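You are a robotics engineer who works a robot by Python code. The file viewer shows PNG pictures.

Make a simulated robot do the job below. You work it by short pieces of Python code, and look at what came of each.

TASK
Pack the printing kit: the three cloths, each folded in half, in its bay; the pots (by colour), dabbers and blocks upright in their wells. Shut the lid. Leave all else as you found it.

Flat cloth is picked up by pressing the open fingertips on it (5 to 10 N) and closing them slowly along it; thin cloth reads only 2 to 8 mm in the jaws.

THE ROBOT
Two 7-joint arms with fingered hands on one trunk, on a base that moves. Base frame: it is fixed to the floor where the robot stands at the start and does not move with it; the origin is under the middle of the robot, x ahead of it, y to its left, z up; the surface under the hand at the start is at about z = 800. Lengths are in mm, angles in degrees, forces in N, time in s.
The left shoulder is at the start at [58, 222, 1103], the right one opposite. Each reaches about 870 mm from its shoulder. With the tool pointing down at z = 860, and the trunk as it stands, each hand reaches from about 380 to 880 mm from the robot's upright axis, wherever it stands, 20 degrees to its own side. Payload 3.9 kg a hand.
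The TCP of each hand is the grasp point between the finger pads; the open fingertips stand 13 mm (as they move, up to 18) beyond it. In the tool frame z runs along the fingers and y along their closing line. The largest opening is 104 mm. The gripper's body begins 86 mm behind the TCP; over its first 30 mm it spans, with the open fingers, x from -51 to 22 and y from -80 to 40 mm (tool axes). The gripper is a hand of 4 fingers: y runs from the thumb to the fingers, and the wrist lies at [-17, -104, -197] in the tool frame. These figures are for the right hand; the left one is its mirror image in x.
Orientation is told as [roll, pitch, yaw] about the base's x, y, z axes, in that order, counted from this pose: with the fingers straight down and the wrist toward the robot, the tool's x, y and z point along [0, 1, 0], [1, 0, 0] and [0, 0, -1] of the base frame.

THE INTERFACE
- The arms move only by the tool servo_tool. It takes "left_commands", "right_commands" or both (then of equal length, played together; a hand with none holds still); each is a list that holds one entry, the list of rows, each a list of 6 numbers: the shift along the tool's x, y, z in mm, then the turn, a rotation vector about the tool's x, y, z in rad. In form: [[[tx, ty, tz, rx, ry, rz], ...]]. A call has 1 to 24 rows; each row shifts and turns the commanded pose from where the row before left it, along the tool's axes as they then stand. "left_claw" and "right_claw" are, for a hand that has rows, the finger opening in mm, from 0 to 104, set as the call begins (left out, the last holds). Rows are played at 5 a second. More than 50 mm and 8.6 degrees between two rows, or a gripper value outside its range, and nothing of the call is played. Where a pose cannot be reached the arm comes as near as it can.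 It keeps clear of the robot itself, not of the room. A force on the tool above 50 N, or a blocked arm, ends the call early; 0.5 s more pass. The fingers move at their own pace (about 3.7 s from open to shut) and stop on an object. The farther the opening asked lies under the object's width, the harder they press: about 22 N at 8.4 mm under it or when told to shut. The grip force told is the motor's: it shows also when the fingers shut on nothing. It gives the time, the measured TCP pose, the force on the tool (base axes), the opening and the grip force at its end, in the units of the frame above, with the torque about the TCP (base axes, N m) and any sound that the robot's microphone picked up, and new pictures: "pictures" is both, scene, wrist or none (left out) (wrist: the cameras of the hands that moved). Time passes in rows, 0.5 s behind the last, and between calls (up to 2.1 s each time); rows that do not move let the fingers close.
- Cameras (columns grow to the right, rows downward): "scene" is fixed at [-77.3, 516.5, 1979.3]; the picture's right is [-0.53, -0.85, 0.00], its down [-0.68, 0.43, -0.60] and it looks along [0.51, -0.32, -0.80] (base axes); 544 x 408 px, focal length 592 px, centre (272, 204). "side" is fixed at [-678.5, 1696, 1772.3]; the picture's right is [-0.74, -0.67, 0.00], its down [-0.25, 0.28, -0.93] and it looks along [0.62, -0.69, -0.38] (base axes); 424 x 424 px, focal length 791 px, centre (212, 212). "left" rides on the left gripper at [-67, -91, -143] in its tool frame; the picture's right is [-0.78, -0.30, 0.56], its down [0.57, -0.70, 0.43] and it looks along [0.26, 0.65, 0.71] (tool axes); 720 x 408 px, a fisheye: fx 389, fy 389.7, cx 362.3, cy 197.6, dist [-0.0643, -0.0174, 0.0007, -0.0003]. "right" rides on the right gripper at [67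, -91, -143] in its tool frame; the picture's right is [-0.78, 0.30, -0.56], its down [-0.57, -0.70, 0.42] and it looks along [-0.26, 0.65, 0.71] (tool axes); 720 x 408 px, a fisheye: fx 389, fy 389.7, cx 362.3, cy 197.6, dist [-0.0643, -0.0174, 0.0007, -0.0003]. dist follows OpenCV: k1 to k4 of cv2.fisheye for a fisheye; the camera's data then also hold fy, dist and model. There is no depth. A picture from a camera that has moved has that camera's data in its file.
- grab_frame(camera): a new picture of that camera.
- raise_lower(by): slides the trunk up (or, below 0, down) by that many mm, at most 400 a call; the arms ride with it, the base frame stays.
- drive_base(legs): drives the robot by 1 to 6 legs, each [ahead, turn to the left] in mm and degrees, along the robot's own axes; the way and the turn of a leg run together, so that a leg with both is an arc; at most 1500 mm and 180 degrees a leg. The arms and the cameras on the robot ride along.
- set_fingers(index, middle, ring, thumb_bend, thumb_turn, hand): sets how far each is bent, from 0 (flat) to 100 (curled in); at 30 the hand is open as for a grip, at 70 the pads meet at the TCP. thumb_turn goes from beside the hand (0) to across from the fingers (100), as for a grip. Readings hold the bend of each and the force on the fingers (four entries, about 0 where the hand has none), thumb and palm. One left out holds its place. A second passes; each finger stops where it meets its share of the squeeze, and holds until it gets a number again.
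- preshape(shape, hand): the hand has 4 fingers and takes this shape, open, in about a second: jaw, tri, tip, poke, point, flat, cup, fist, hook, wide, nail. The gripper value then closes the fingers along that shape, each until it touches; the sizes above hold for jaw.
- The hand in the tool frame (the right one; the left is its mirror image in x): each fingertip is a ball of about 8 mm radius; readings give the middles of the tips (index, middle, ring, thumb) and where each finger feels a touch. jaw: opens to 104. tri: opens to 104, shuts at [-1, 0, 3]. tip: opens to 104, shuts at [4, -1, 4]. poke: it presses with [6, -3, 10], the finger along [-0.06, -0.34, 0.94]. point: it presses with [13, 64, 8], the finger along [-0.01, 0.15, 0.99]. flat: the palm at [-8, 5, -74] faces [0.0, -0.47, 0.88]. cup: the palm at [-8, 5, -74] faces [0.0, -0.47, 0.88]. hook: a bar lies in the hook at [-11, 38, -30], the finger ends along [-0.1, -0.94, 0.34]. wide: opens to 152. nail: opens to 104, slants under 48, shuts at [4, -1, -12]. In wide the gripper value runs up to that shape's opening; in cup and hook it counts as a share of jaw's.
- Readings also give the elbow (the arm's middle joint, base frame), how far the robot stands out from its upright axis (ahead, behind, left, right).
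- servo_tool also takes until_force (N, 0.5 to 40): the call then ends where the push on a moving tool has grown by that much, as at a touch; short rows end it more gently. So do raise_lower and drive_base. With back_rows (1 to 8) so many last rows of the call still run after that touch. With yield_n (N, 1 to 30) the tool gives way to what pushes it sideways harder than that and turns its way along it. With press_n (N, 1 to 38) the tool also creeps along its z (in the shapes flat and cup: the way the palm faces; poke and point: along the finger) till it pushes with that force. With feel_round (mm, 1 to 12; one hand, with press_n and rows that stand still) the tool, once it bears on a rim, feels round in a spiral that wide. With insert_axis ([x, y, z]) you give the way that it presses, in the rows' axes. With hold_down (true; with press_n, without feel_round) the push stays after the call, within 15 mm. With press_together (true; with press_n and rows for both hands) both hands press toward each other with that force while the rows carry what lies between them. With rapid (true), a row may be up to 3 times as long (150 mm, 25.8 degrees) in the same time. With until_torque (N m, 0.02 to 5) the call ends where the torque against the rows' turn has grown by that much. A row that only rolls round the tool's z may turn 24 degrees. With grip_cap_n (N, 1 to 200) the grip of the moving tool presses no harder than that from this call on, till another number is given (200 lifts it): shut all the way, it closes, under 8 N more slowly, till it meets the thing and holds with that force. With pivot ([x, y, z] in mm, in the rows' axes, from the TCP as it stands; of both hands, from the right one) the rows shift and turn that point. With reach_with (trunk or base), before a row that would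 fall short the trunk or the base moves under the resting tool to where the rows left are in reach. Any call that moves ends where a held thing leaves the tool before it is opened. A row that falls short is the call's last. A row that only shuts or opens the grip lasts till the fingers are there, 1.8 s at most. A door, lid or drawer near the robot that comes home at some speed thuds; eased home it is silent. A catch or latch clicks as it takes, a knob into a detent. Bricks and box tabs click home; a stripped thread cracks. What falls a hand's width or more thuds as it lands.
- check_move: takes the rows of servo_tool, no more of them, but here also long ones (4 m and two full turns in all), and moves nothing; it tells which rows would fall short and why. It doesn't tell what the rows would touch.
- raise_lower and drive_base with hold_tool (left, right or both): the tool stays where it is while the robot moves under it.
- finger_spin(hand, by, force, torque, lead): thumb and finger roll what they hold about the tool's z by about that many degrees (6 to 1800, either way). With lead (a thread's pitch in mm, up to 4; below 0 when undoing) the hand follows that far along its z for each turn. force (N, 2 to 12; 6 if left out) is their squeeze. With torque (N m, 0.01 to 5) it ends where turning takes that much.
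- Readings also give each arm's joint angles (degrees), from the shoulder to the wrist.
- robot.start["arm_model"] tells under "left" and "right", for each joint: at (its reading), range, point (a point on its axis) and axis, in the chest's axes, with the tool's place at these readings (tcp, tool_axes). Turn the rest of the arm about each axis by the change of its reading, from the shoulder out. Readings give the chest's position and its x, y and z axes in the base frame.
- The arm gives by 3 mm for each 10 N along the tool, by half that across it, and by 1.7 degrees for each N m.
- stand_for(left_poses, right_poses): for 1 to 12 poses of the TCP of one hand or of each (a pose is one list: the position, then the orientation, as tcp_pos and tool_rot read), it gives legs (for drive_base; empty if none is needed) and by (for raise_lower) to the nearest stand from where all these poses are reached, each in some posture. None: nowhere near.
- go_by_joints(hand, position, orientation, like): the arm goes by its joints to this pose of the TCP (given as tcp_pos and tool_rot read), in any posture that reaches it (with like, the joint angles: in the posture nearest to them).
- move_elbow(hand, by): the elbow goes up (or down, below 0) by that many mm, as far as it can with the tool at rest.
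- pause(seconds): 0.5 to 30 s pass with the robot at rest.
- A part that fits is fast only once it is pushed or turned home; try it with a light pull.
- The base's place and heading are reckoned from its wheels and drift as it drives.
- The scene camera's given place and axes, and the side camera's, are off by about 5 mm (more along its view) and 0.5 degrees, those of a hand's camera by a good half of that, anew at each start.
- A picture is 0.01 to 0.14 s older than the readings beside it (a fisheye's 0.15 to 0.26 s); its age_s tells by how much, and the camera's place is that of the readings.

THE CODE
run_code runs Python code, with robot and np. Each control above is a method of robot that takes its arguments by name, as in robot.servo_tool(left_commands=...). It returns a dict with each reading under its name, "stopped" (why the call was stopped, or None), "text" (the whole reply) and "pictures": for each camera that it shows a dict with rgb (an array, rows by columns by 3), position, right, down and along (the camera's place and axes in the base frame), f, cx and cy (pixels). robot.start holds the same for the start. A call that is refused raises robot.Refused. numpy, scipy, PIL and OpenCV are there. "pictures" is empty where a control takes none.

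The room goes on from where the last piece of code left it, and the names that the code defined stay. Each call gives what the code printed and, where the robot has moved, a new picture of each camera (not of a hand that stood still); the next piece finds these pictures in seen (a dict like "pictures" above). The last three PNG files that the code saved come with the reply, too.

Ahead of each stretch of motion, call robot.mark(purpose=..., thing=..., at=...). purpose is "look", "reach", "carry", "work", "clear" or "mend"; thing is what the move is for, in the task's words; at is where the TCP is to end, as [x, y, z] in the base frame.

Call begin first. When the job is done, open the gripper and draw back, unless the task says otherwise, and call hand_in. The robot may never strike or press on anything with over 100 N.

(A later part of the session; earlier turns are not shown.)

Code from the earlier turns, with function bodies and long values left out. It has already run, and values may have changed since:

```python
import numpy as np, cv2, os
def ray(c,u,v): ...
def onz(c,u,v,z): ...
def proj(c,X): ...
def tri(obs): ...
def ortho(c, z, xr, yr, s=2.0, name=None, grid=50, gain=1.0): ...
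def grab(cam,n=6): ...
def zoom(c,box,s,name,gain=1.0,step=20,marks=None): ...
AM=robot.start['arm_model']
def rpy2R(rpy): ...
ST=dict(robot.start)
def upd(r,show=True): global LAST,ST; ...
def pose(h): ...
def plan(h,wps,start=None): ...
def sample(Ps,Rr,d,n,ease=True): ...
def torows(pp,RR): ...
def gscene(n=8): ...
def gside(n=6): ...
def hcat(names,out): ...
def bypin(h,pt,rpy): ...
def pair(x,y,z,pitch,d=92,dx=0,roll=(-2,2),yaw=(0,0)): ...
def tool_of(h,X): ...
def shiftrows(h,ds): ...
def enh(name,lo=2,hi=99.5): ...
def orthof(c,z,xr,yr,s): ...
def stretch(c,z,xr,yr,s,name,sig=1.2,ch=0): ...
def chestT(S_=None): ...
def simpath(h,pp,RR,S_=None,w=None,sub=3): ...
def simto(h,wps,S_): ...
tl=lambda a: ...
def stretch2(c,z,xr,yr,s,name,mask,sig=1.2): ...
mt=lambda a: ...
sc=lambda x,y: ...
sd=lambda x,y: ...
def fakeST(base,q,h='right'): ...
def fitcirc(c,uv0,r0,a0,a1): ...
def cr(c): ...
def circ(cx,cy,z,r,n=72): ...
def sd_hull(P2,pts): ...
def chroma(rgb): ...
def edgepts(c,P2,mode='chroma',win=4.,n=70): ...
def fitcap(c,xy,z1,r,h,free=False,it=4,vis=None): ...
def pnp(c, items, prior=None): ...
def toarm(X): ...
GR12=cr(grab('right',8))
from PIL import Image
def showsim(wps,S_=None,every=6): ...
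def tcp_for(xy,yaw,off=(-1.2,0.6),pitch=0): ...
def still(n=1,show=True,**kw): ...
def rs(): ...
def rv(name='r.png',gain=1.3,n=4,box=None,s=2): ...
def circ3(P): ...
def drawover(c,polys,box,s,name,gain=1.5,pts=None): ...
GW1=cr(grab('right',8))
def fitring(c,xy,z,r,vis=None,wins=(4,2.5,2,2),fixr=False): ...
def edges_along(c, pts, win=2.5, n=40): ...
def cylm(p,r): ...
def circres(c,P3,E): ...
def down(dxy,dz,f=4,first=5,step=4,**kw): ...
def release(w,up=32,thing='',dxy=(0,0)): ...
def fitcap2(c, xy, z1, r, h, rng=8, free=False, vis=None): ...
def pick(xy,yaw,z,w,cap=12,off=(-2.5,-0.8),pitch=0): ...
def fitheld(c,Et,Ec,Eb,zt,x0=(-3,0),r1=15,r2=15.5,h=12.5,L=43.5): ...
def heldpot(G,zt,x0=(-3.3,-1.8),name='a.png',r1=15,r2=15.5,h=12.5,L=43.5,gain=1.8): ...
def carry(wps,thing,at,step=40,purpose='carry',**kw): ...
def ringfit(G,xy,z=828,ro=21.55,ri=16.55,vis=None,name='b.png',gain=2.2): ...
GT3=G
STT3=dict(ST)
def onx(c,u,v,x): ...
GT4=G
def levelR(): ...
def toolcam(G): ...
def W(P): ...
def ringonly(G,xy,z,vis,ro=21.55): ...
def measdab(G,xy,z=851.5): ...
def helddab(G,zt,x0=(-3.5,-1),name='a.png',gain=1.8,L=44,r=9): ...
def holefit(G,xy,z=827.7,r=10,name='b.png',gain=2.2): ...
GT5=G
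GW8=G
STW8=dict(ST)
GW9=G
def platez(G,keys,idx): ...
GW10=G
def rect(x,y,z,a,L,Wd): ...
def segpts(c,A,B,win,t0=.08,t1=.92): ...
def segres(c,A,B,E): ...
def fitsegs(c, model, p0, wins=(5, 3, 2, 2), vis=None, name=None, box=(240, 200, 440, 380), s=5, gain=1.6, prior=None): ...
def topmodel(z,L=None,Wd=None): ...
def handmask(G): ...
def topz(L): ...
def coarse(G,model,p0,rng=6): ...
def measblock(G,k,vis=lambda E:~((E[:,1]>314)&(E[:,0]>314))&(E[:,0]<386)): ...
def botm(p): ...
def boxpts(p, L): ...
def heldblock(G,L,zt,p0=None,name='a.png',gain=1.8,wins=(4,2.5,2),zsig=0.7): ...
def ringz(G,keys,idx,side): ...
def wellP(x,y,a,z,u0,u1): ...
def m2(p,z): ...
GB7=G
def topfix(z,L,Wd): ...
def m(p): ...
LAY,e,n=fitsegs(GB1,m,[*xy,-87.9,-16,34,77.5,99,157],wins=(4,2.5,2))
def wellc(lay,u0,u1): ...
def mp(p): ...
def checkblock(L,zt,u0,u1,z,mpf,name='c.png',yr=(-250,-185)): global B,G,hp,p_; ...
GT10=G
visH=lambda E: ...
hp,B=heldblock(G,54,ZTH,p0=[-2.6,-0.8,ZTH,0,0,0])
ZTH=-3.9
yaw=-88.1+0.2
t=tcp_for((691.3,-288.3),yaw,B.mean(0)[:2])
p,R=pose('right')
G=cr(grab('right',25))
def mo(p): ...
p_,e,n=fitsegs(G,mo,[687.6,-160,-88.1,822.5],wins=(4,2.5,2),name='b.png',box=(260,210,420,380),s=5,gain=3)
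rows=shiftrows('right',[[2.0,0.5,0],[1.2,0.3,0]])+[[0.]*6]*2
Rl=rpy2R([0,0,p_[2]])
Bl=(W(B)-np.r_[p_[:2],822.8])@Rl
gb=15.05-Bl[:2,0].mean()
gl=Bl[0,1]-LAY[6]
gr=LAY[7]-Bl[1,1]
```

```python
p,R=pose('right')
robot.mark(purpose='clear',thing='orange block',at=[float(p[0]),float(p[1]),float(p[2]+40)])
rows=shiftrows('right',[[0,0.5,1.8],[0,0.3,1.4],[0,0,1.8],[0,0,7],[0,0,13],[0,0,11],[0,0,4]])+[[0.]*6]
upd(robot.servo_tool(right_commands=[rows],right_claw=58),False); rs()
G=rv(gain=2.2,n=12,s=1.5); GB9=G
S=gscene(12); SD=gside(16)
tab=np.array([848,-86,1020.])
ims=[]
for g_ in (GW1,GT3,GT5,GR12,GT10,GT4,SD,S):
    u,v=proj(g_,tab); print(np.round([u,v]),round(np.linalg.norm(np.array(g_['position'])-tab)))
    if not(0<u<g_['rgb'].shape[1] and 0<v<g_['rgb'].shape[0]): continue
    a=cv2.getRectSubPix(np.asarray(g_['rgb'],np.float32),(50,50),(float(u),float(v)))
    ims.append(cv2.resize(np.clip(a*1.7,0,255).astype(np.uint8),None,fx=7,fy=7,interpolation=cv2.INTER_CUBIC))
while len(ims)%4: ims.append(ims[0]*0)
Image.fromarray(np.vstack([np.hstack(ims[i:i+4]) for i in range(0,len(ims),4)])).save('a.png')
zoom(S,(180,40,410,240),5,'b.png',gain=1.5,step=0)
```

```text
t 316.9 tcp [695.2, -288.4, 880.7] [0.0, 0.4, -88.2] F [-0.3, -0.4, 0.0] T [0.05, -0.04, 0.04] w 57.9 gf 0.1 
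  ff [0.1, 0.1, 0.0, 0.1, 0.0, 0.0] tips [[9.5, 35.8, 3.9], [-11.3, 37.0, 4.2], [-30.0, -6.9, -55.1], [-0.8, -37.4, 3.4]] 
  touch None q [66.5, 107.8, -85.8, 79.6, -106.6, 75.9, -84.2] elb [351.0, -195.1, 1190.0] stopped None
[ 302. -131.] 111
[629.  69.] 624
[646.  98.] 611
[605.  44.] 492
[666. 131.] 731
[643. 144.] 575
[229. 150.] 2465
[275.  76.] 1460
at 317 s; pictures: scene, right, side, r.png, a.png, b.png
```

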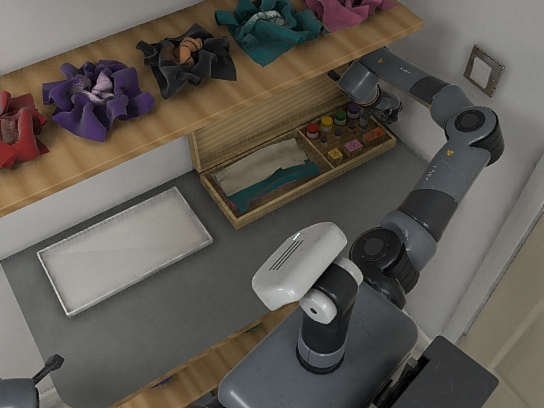

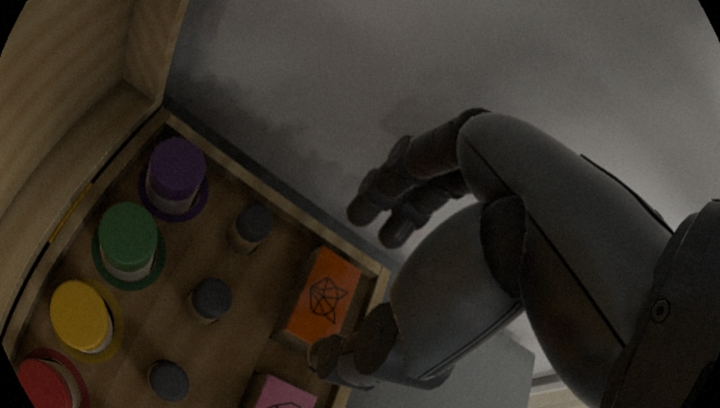

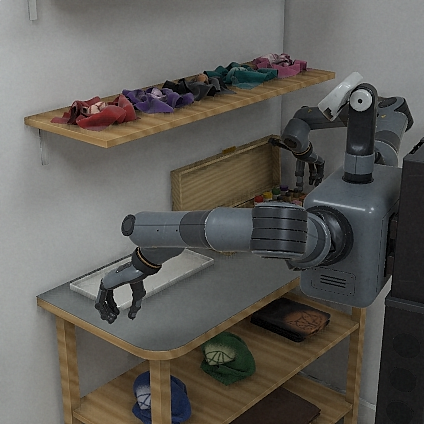

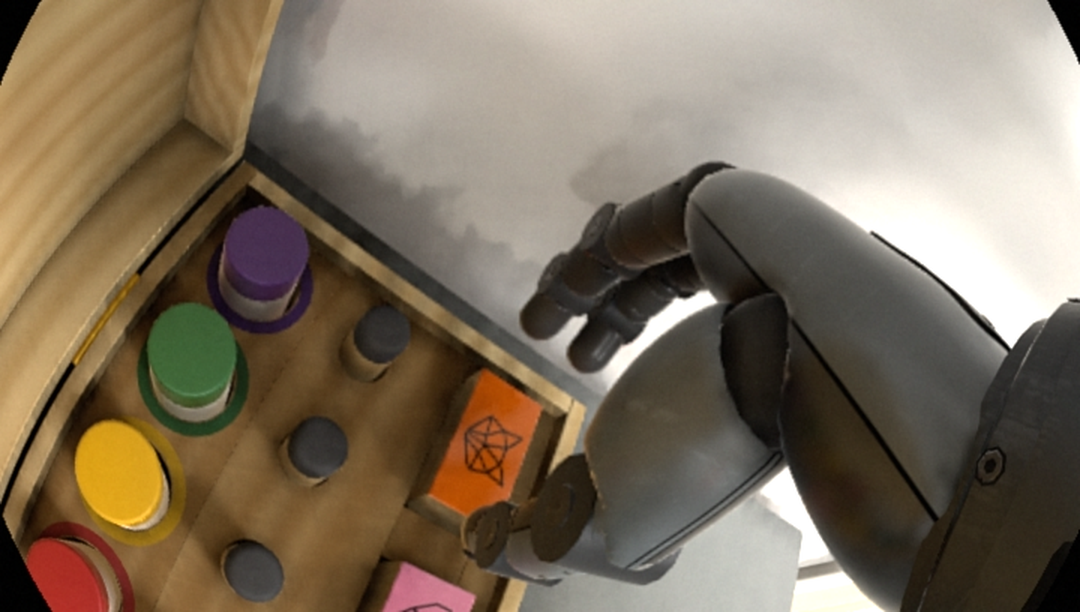

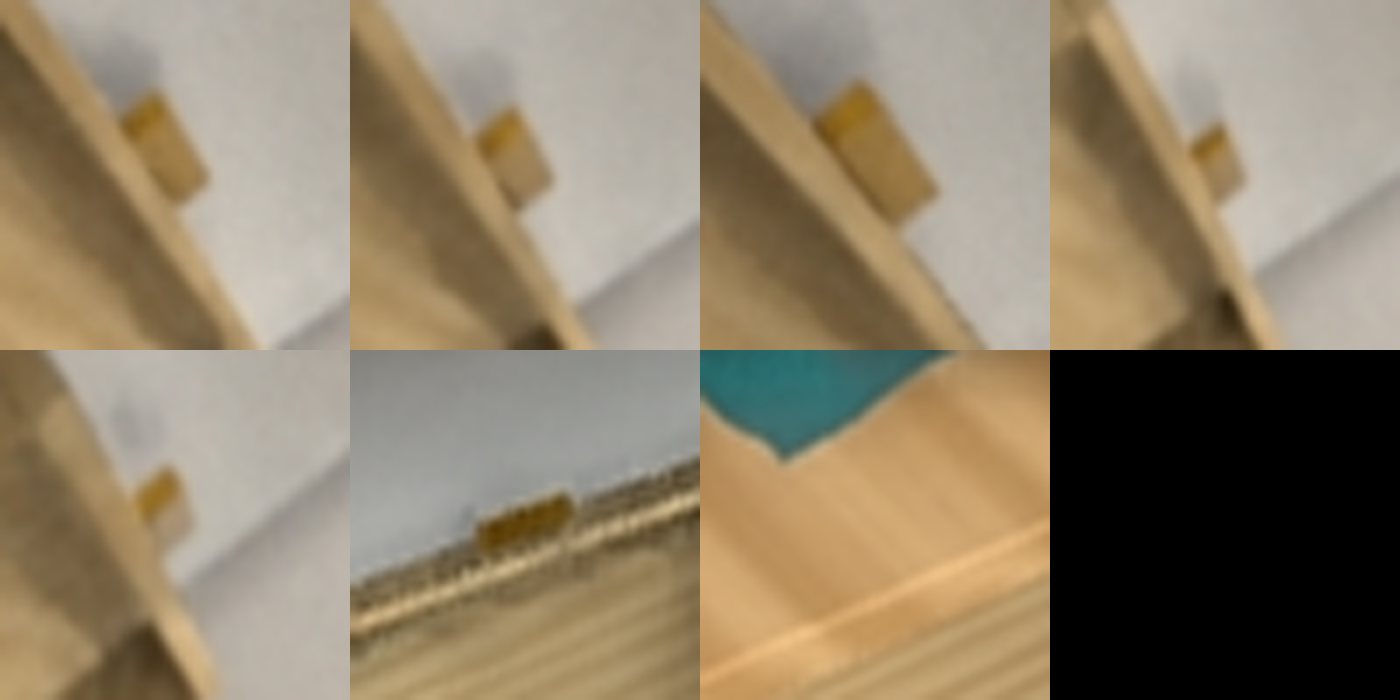

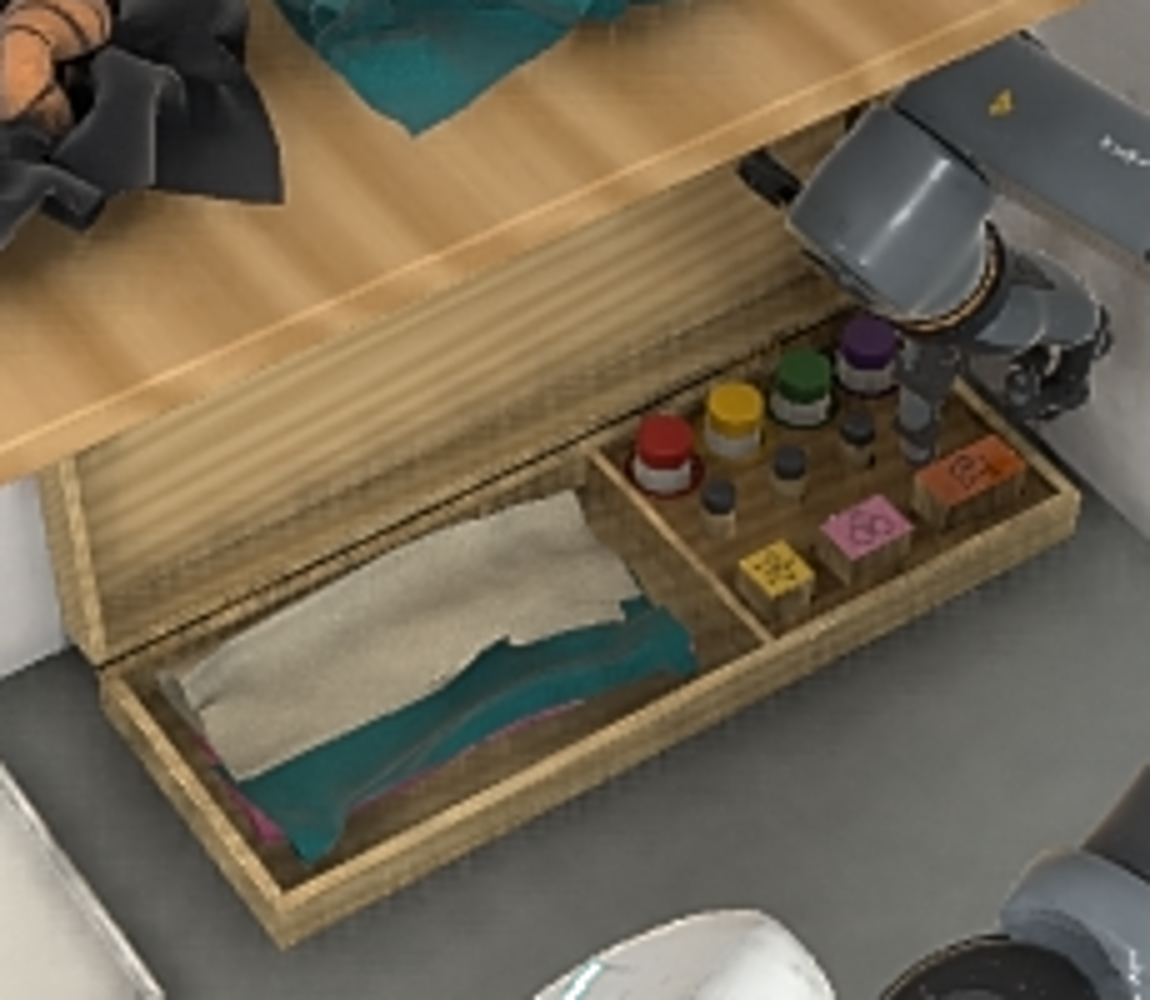

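```python
def crop_uv(g_,X,Y):
    u,v=proj(g_,tab); return (u+((X+.5)/7-.5-24.5), v+((Y+.5)/7-.5-24.5))
# tab corners: left end face top-back, top-front, bottom-front ; right end top-front, bottom-front
obs={'GR12':(GR12,[(158,79),(177,100),(134,137),(238,192),(195,226)]),'GT3':(GT3,[(158,89),(172,108),(137,141),(211,178),(178,208)]),'GT5':(GT5,[(163,105),(175,122),(139,154),(204,182),(168,212)])}
def ony(c,u,v,y):
    o=np.array(c['position']); d=ray(c,u,v); d=d[1] if isinstance(d,tuple) else d
    return o+d*(y-o[1])/d[1]
for k,(g_,pts) in obs.items():
    print(k,np.round(g_['position']),[np.round(ony(g_,*crop_uv(g_,*q),y_),1).tolist() for q,y_ in zip(pts,(-61,-61,-61,-111,-111))])
for i in range(5): print(i,tri([(g_,*crop_uv(g_,*pts[i])) for g_,pts in obs.values()]))
for q in [(127,165),(220,142),(128,202),(224,170)]:
    print('side',onx(SD,*crop_uv(SD,*q),848))
zoom(GR12,(340,0,660,160),4,'a.png',gain=1.6,step=20)
zoom(GT3,(440,0,680,160),5,'b.png',gain=1.6,step=20)
zoom(SD,(160,120,300,240),8,'c.png',gain=1.4,step=10)
```

```text
GR12 [ 685.  378. 1026.] [[854.1, -61.0, 1028.9], [849.2, -61.0, 1029.5], [848.6, -61.0, 1018.0], [846.9, -111.0, 1029.1], [846.6, -111.0, 1016.9]]
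GT3 [ 641.  502. 1019.] [[856.6, -61.0, 1028.5], [851.4, -61.0, 1028.8], [850.1, -61.0, 1016.4], [851.0, -111.0, 1028.2], [849.8, -111.0, 1015.9]]
GT5 [ 690.  504. 1019.] [[854.8, -61.0, 1026.2], [850.4, -61.0, 1026.7], [849.3, -61.0, 1014.7], [849.4, -111.0, 1026.2], [848.6, -111.0, 1013.4]]
0 (array([ 853.6,  -56.4, 1027.8]), [1.531418859505315, 1.3586168188657874, 1.6118748457545153])
1 (array([ 851.1,  -63.2, 1028.4]), [1.4898089911939176, 1.1537196111704424, 1.6040568763936107])
2 (array([ 850.5,  -64.5, 1016.3]), [1.7479145870351078, 0.8252996646127138, 1.7162362974126684])
3 (array([ 849.7, -112.9, 1027.9]), [2.3894810262711315, 1.8875970090022347, 1.6677190416198324])
4 (array([ 849.5, -114.9, 1015.4]), [2.1728726267855434, 1.6216321876911641, 1.96649867753382])
side [ 848.   -54.1 1032. ]
side [ 848.  -117.2 1027.8]
side [ 848.   -54.9 1014.7]
side [ 848.  -120.2 1013.9]
at 317 s; pictures: a.png, b.png, c.png
```

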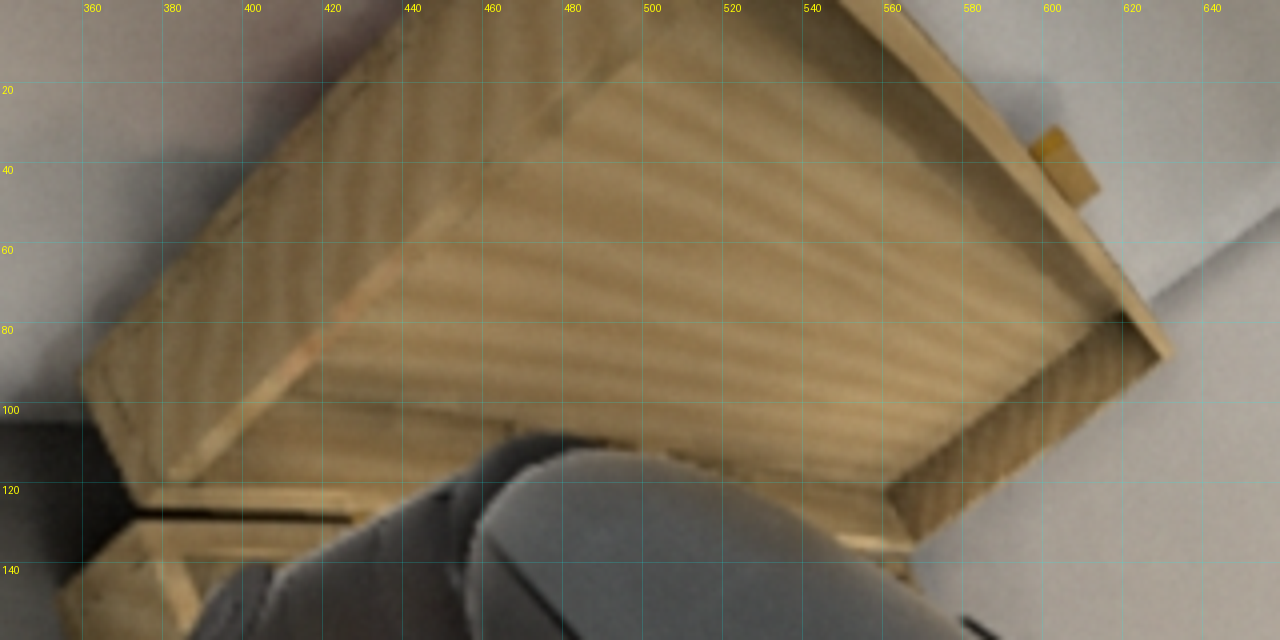

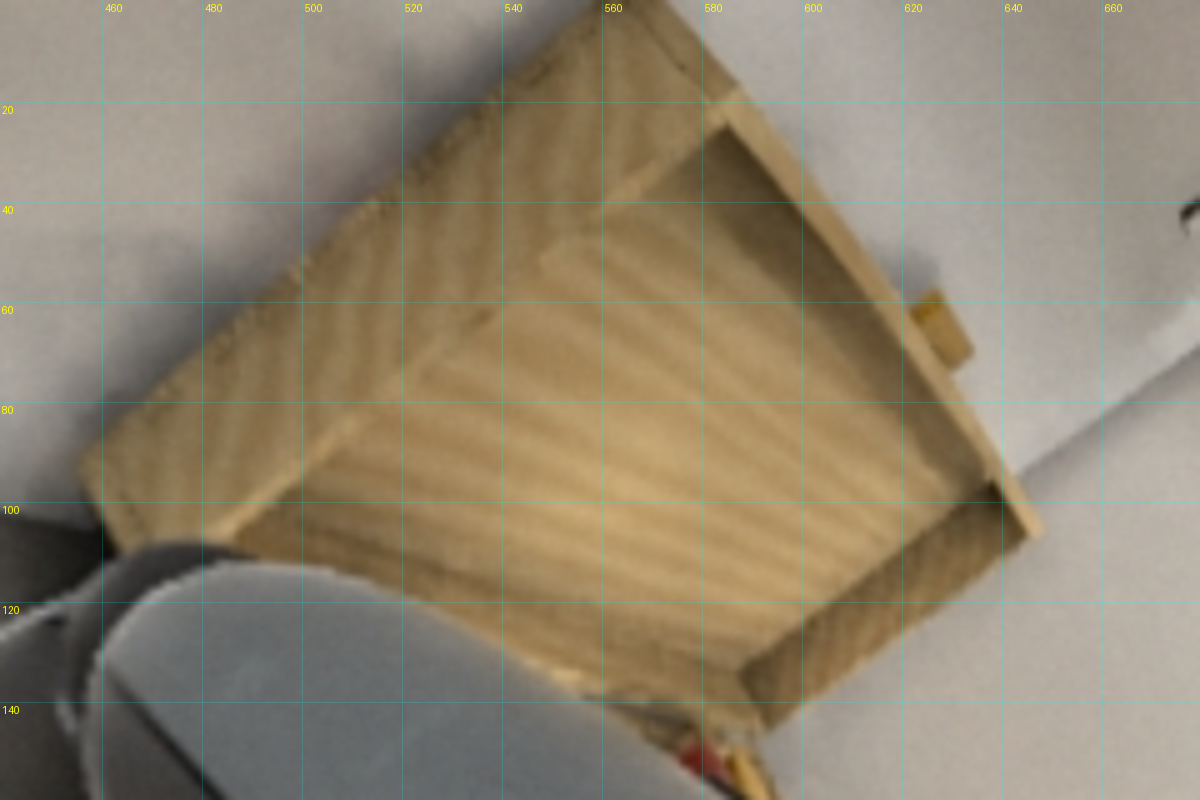

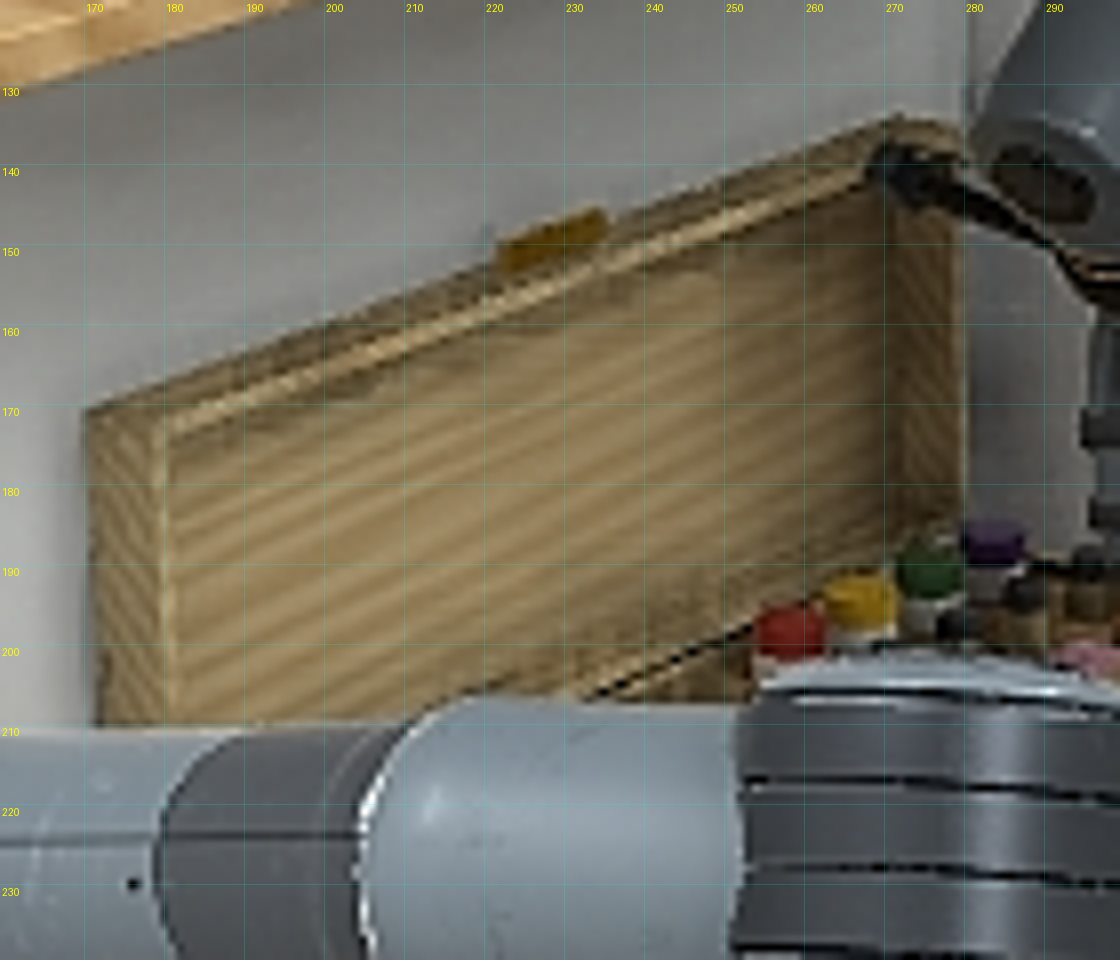

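```python
CT=dict(GW8); p8=np.array(STW8['right_tcp_pos']); R8=rpy2R(STW8['right_tool_rot'])
CT['position']=R8.T@(np.array(GW8['position'])-p8)
for k in('right','down','along'): CT[k]=R8.T@np.array(GW8[k])
print('thumb tip',STW8['right_fingertips'][3],proj(CT,np.array(STW8['right_fingertips'][3])))
for nm,uv in [('ip',(342,318)),('mcp',(375,320))]: print(nm,[np.round(onx(CT,*uv,x_),1) for x_ in (8,10,12)])
# hinge (brass barrel) ends in several views
zoom(GW10,(120,150,340,210),6,'a.png',gain=2.6,step=10)
zoom(GW9,(200,130,420,190),6,'b.png',gain=2.6,step=10)
zoom(GB9,(20,80,200,260),5,'c.png',gain=2.6,step=10)
def lidpose(th,pitch,yaw,w,R_=188.,n=8.,H=np.array([824.,-86,835.]),a=1.9):
    f=np.array([np.cos(np.radians(a)),np.sin(np.radians(a)),0]); up=np.array([0,0,1.]); t=np.radians(th)
    er=-f*np.cos(t)+up*np.sin(t); en=f*np.sin(t)+up*np.cos(t)
    ball=H+er*R_+en*n; Rt=rpy2R([0,pitch,yaw]); return list(ball-Rt@np.array([0,-(w/2+8.7),2.5]))+[0,pitch,yaw]
for yaw in (-10,-25,-35):
    wps=[[700,-220,915,0,-15,-65],[740,-130,985,0,-42,(yaw-50)/2],lidpose(88,-55,yaw,8,R_=212),lidpose(95,-55,yaw,8),lidpose(75,-50,yaw,8),lidpose(55,-46,yaw,8),lidpose(35,-46,yaw,36),lidpose(18,-48,yaw,36),lidpose(0,-50,yaw,36)]
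    print('yaw',yaw); S_=ST
    st_=pose('right'); pp,RR=sample(*plan('right',wps,st_),30,False); o=simpath('right',pp,RR,ST)
    for i in list(range(2,len(o),9))+[len(o)-1]:
        q,ep,er,pts,we=o[i]; print('  ',np.round(pp[(i+1)//3]),np.round(q),round(ep,1),'elb',np.round(pts[3]),'fe',np.round(we))
    rows=torows(np.array([st_[0]]+[w_[:3] for w_ in wps]),np.array([st_[1]]+[rpy2R(w_[3:]) for w_ in wps]))
    r=robot.check_move(right_commands=[rows]); print([l for l in r['text'].split('\n') if 'fingertips' not in l])
```

```text
thumb tip [0.1, -14.9, 1.4] [345.8 303.6]
ip [array([  8. , -31. , -17.3]), array([ 10. , -33.1, -21.6]), array([ 12. , -35.1, -25.9])]
mcp [array([  8. , -37.3, -41.8]), array([ 10. , -39.1, -45.3]), array([ 12. , -41. , -48.7])]
yaw -10
   [ 695. -275.  886.] [  68.  112.  -84.   95. -118.   76.  -82.] 0.1 elb [ 333. -198. 1201.] fe [ 664. -167. 1122.]
   [ 698. -237.  905.] [  68.  121.  -80.  126. -154.   68.  -76.] 0.1 elb [ 292. -200. 1217.] fe [ 579.  -42. 1120.]
   [ 703. -203.  926.] [   1.   41.   32.  111. -160.   41. -162.] 0.1 elb [ 320. -126.  893.] fe [ 603. -123. 1087.]
   [ 714. -171.  947.] [ -40.   19.   32.  129. -156.   14. -167.] 0.3 elb [ 89. -75. 887.] fe [ 424. -133.  926.]
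   [ 714. -171.  947.] [ -40.   19.   32.  129. -156.   14. -167.] 0.3 elb [ 89. -75. 887.] fe [ 424. -133.  926.]
['right hand would fall short: row 3, 4, 5, 6, 7, 8, 9 (row 3: joint 2, 5 at its end (1 is at the shoulder); short by 69.0 mm and 14.0 degrees; another posture of the arm reaches the last pose; with reach_with the robot looks for a place from which the rows are in reach)']
yaw -25
   [ 695. -276.  886.] [  68.  112.  -84.   94. -118.   76.  -82.] 0.1 elb [ 334. -198. 1200.] fe [ 665. -171. 1121.]
   [ 698. -241.  903.] [  69.  117.  -79.  125. -153.   76.  -75.] 0.1 elb [ 311. -200. 1211.] fe [ 591.  -25. 1120.]
   [ 702. -206.  924.] [ -23.  137.    6.  114. -160.   62.  -52.] 0.0 elb [ 364. -113. 1296.] fe [ 624.   22. 1120.]
   [ 714. -171.  947.] [ -46.  143.   12.  134. -161.   90.  -30.] 23.7 elb [ 414.  -90. 1271.] fe [498.  62. 975.]
   [ 714. -171.  947.] [ -46.  143.   12.  134. -161.   90.  -30.] 23.7 elb [ 414.  -90. 1271.] fe [498.  62. 975.]
['right hand would fall short: row 8, 9 (row 8: joint 2, 5 at its end (1 is at the shoulder); short by 47.0 mm and 2.0 degrees; another posture of the arm reaches the last pose; with reach_with the robot looks for a place from which the rows are in reach)']
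yaw -35
   [ 695. -277.  885.] [  68.  112.  -84.   94. -118.   76.  -82.] 0.1 elb [ 334. -198. 1200.] fe [ 666. -173. 1120.]
   [ 698. -242.  902.] [  70.  114.  -78.  124. -153.   82.  -75.] 0.1 elb [ 325. -198. 1207.] fe [ 599.  -12. 1120.]
   [ 702. -207.  923.] [ 128.   98. -135.  116. -162.   80.  -73.] 7.7 elb [ 383. -163. 1240.] fe [ 638.   43. 1143.]
   [ 715. -169.  949.] [ -57.  143.   18.  130. -162.   97.  -27.] 4.9 elb [ 431.  -90. 1247.] fe [500.  61. 947.]
   [ 715. -169.  949.] [ -57.  143.   18.  130. -162.   97.  -27.] 4.9 elb [ 431.  -90. 1247.] fe [500.  61. 947.]
['every row is in reach']
at 317 s; pictures: scene, side, a.png, b.png, c.png
```

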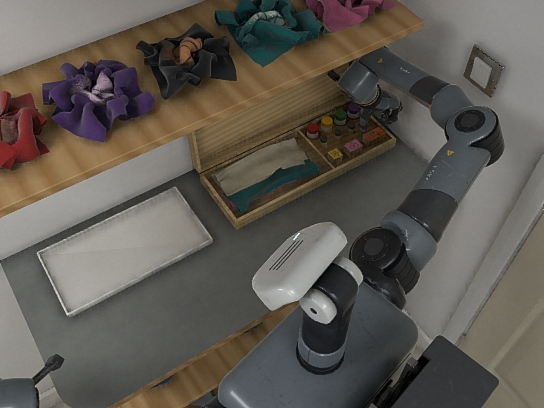

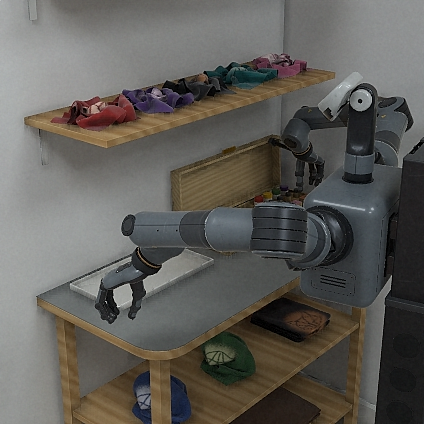

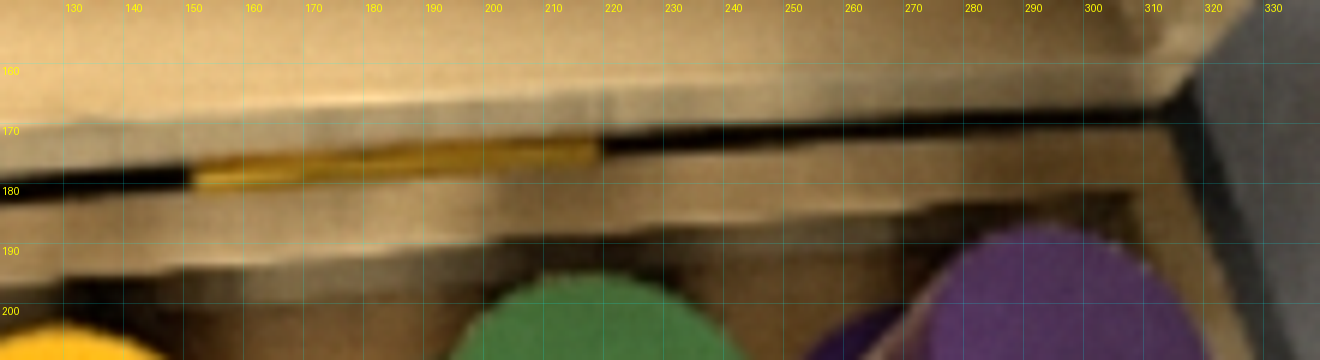

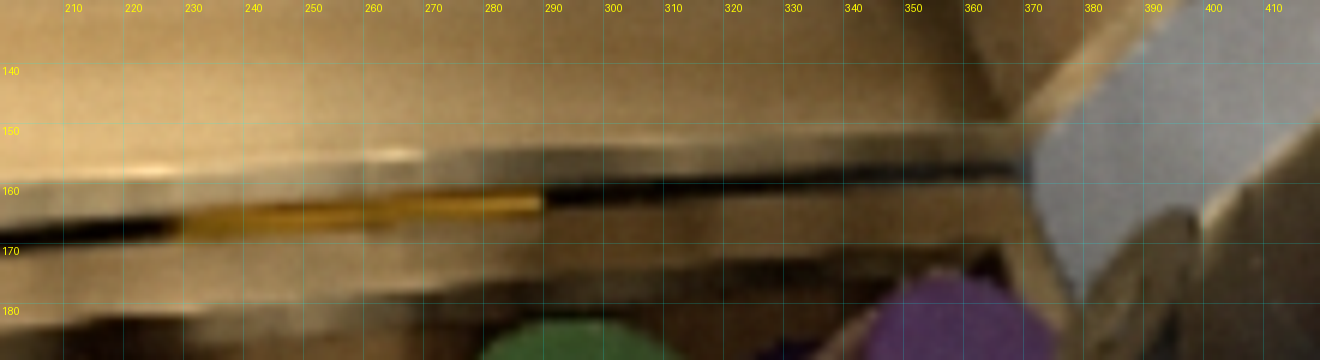

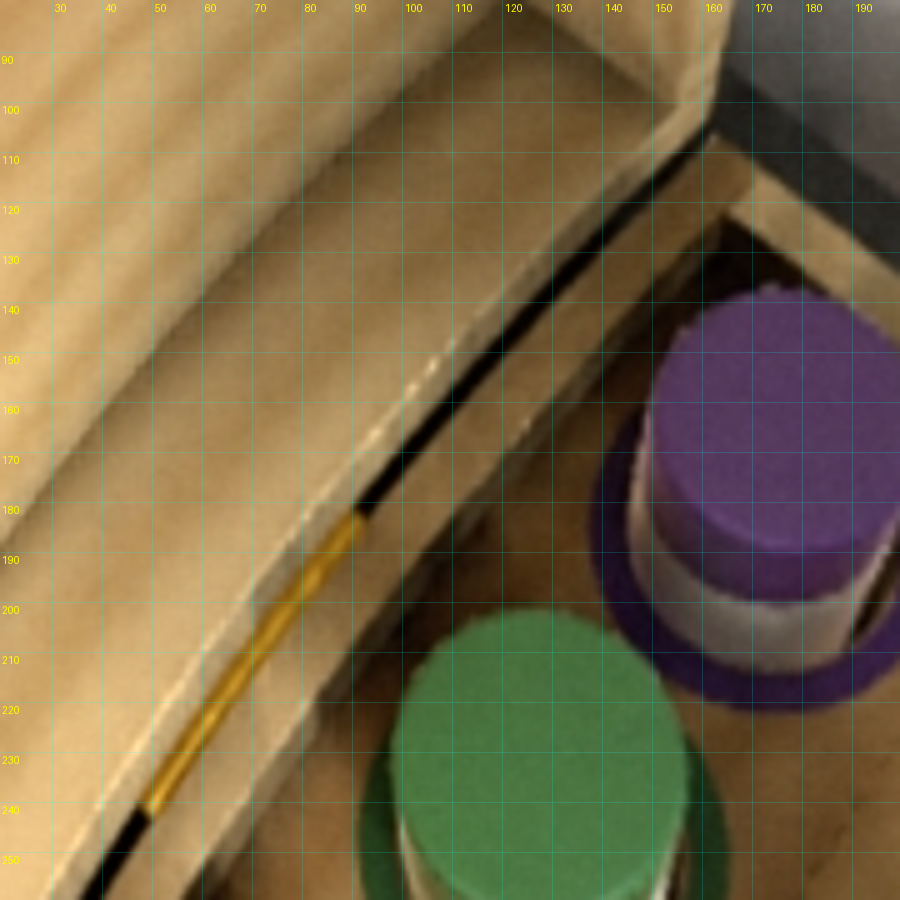

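```python
print('hinge L',tri([(GW10,151.7,179.7),(GW9,229,167.3),(GB9,49,242)]))
print('hinge R',tri([(GW10,219.5,173.8),(GW9,289.8,163.2),(GB9,91.5,182.5)]))
for z in (831,834,837):
    print(z,[np.round(onz(g_,u,v,z),1).tolist() for g_,u,v in ((GW10,151.7,179.7),(GW9,229,167.3),(GB9,49,242),(GW10,219.5,173.8),(GW9,289.8,163.2),(GB9,91.5,182.5))])
CT=dict(GT3); p8=np.array(STT3['right_tcp_pos']); R8=rpy2R(STT3['right_tool_rot'])
CT['position']=R8.T@(np.array(GT3['position'])-p8)
for k in('right','down','along'): CT[k]=R8.T@np.array(GT3[k])
print('thumb tip',STT3['right_fingertips'][3])
for nm,uv in [('ip',(333,342)),('mcp',(377,330))]: print(nm,[np.round(onx(CT,*uv,x_),1) for x_ in (8,10,12)])
for nm,uv in [('dip',(366,193)),('pip',(398,158))]: print(nm,[np.round(onx(CT,*uv,x_),1) for x_ in (18,19,20)])
ortho(GB7,833,(620,860),(-350,-110),4.5,'a.png',grid=10,gain=2.4)
zoom(GB7,(20,0,440,408),2.6,'b.png',gain=2.4,step=20)
```

```text
hinge L (array([ 831.2, -221.7,  830.8]), [1.1675283895435482, 0.8012302807249058, 1.3079367445836867])
hinge R (array([ 833.7, -264.6,  829.7]), [0.7345567257815203, 0.9057547253842014, 1.1854144663777584])
831 [[829.8, -221.4, 831.0], [831.2, -222.4, 831.0], [832.4, -221.0, 831.0], [832.1, -263.6, 831.0], [832.5, -264.6, 831.0], [834.3, -263.8, 831.0]]
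834 [[828.0, -220.7, 834.0], [829.5, -221.2, 834.0], [831.2, -220.7, 834.0], [830.3, -262.2, 834.0], [830.9, -262.7, 834.0], [833.1, -262.7, 834.0]]
837 [[826.3, -220.1, 837.0], [827.9, -219.9, 837.0], [830.1, -220.3, 837.0], [828.5, -260.9, 837.0], [829.2, -260.7, 837.0], [832.0, -261.7, 837.0]]
thumb tip [0.9, -30.7, 2.6]
ip [array([  8. , -42.1, -17.3]), array([ 10. , -43.8, -21.6]), array([ 12. , -45.5, -26. ])]
mcp [array([  8., -42., -45.]), array([ 10. , -43.7, -48.4]), array([ 12. , -45.4, -51.8])]
dip [array([ 18. ,  31.1, -15.4]), array([ 19. ,  28.6, -18. ]), array([ 20. ,  26.1, -20.7])]
pip [array([ 18.,  41., -36.]), array([ 19. ,  38.3, -38.2]), array([ 20. ,  35.5, -40.4])]
at 317 s; pictures: a.png, b.png
```

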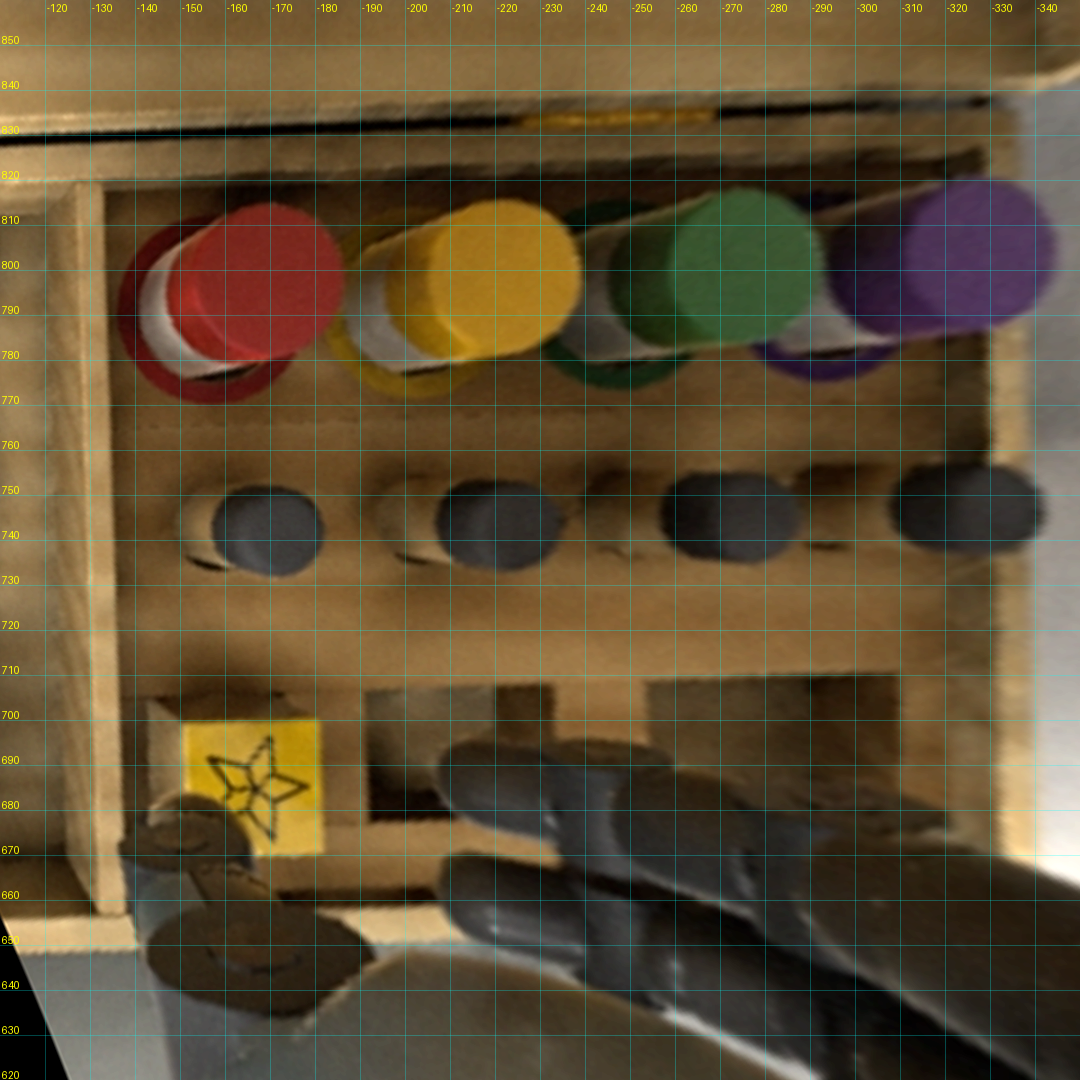

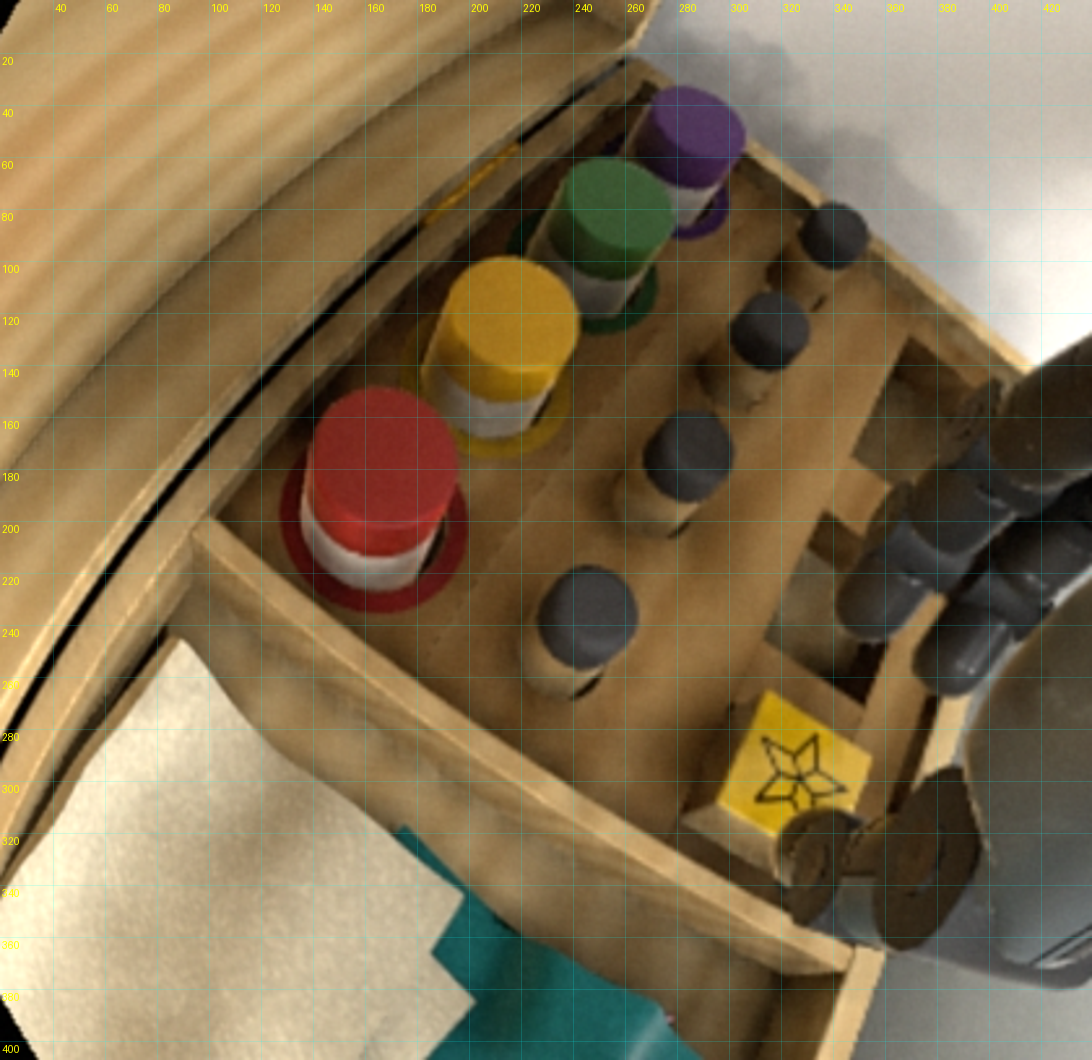

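```python
HG=np.array([828.5,-86,833.]); AH=np.radians(1.9); FW=np.array([np.cos(AH),np.sin(AH),0]); LF=np.array([-np.sin(AH),np.cos(AH),0]); UP=np.array([0,0,1.])
R0=182.; TH0=91.5
def lidax(th):
    t=np.radians(th); return -FW*np.cos(t)+UP*np.sin(t), FW*np.sin(t)+UP*np.cos(t)
def ballpos(th,dr=8.,n=8.,dy=0.):
    er,en=lidax(th); return HG+er*(R0+dr)+en*n+LF*dy
def lp(th,rpy,w,dr=8.,n=8.,dy=0.):
    return list(ballpos(th,dr,n,dy)-rpy2R(rpy)@np.array([0,-(w/2+8.7),2.5]))+list(rpy)
def spheres(w):
    h=w/2+8.7; S_=[(1,-h-8+0.15*(h-15),-9,9),(1,-33-0.68*(h-15),-21,10.5),(1,-39-0.3*(h-15),-46,13),(-5,-50,-80,25)]
    for x_ in (9,-11): S_+= [(x_,h,3.7,8),(x_,max(h-1,8+0.7*h),-17,9),(x_,28+0.35*h,-37,10),(x_,27,-60,10),(x_,25,-82,13)]
    S_+=[(-30,-6,-55,9),(-33,25,-38,10),(67,-91,-143,25),(-17,-104,-197,50),(-12,-50,-130,42)]
    return np.array(S_,float)
def boxd(P,lo,hi):
    d=np.maximum(np.array(lo)-P,P-np.array(hi)); return np.linalg.norm(np.maximum(d,0),axis=1)+np.minimum(d.max(1),0)
def clear(p,R,w,th,elb,fe):
    Sp=spheres(w); P=Sp[:,:3]@R.T+p; r=Sp[:,3]
    arm=np.array([elb+(fe-elb)*s for s in np.linspace(0,1,6)]); P=np.vstack([P,arm]); r=np.r_[r,68,55,52,50,52,55]
    er,en=lidax(th); L=np.c_[(P-HG)@er,(P-HG)@en,(P-HG)@LF]; Bx=np.c_[(P-HG)@FW,(P-HG)@LF,P[:,2]]
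    d={'lid':boxd(L,[0,0,-250],[R0,36,250])-r,'tab':boxd(L,[R0,16,-29],[R0+12.5,22,29])-r,'box':boxd(Bx,[-181,-250,800],[0,250,833])-r,
       'wall':41-Bx[:,0]-r,'shelf':boxd(P,[587,-400,1248],[900,900,1290])-r,'table':boxd(P,[410,-400,760],[900,800,803])-r,'rwall':P[:,1]+376-r}
    return {k:(round(float(v.min()),0),int(v.argmin())) for k,v in d.items()}
lim=AM['right']['lim']
def evalplan(o0,o1,o2,dy=0,verbose=False):
    o0,o1,o2=map(np.array,(o0,o1,o2)); cur=np.array(ST['right_tool_rot'])
    ori=lambda th:list(np.array([np.interp(th,[0,45,TH0],[o2[i],o1[i],o0[i]]) for i in range(3)]))
    app=[[705,-230,920,*(cur+(o0-cur)*.3)],[755,-130,995,*(cur+(o0-cur)*.8)],lp(TH0,list(o0),8,dr=30,n=0,dy=dy)]
    pp,RR=sample(*plan('right',app,pose('right')),10,False); ths=[TH0]*10; ws=[8]*10; pp=list(pp); RR=list(RR)
    for th in (TH0,80,70,60,50,40,30,20,10,0):
        w=8 if th>=55 else 44; q_=lp(th,ori(th),w,dy=dy); pp.append(np.array(q_[:3])); RR.append(rpy2R(q_[3:])); ths.append(th); ws.append(w)
    o=simpath('right',np.array(pp),np.array(RR),ST); jm=1e9; worst={}
    for i,(q,ep,er,pts,we) in enumerate(o):
        jm=min(jm,np.minimum(q-lim[:,0],lim[:,1]-q).min()-10*max(ep-1,0)); c=clear(pp[i+1],RR[i+1],ws[i],ths[i],pts[3],we)
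        for k,v in c.items():
            if k not in worst or v[0]<worst[k][0]: worst[k]=(v[0],v[1],i)
        if verbose: print(i,ths[i],np.round(pp[i+1]),np.round(q),'elb',np.round(pts[3]),'fe',np.round(we),{k:v for k,v in c.items() if v[0]<30})
    return round(jm),worst
import time; t0=time.time()
for o0 in [(0,-40,-50),(0,-40,-70),(0,-40,-90),(20,-35,-70),(25,-30,-90),(-20,-35,-40),(-25,-30,-20),(-30,-25,0),(20,-40,-50)]:
    for o2 in [(0,-30,-50),(0,-30,-75),(0,-20,-35)]:
        o1=tuple((np.array(o0)+o2)/2); print(o0,o2,*evalplan(o0,o1,o2))
print(time.time()-t0)
```

```text
Traceback (most recent call last):
  File "code159", line 42, in <module>
    o1=tuple((np.array(o0)+o2)/2); print(o0,o2,*evalplan(o0,o1,o2))
                                                ~~~~~~~~^^^^^^^^^^
  File "code159", line 28, in evalplan
    app=[[705,-230,920,*(cur+(o0-cur)*.3)],[755,-130,995,*(cur+(o0-cur)*.8)],lp(TH0,list(o0),8,dr=30,n=0,dy=dy)]
                                                                             ~~^^^^^^^^^^^^^^^^^^^^^^^^^^^^^^^^
  File "code159", line 9, in lp
    return list(ballpos(th,dr,n,dy)-rpy2R(rpy)@np.array([0,-(w/2+8.7),2.5]))+list(rpy)
                                    ~~~~~^^^^^
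  File "code5", line 4, in rpy2R
    def rpy2R(rpy): return Rot.from_euler('xyz',rpy,degrees=True).as_matrix()@R0
                           ~~~~~~~~~~~~~~~~~~~~~~~~~~~~~~~~~~~~~~~~~~~~~~~~~~^~~
ValueError: matmul: Input operand 1 does not have enough dimensions (has 0, gufunc core with signature (n?,k),(k,m?)->(n?,m?) requires 1)
at 317 s; pictures: none, as the robot has not moved
```

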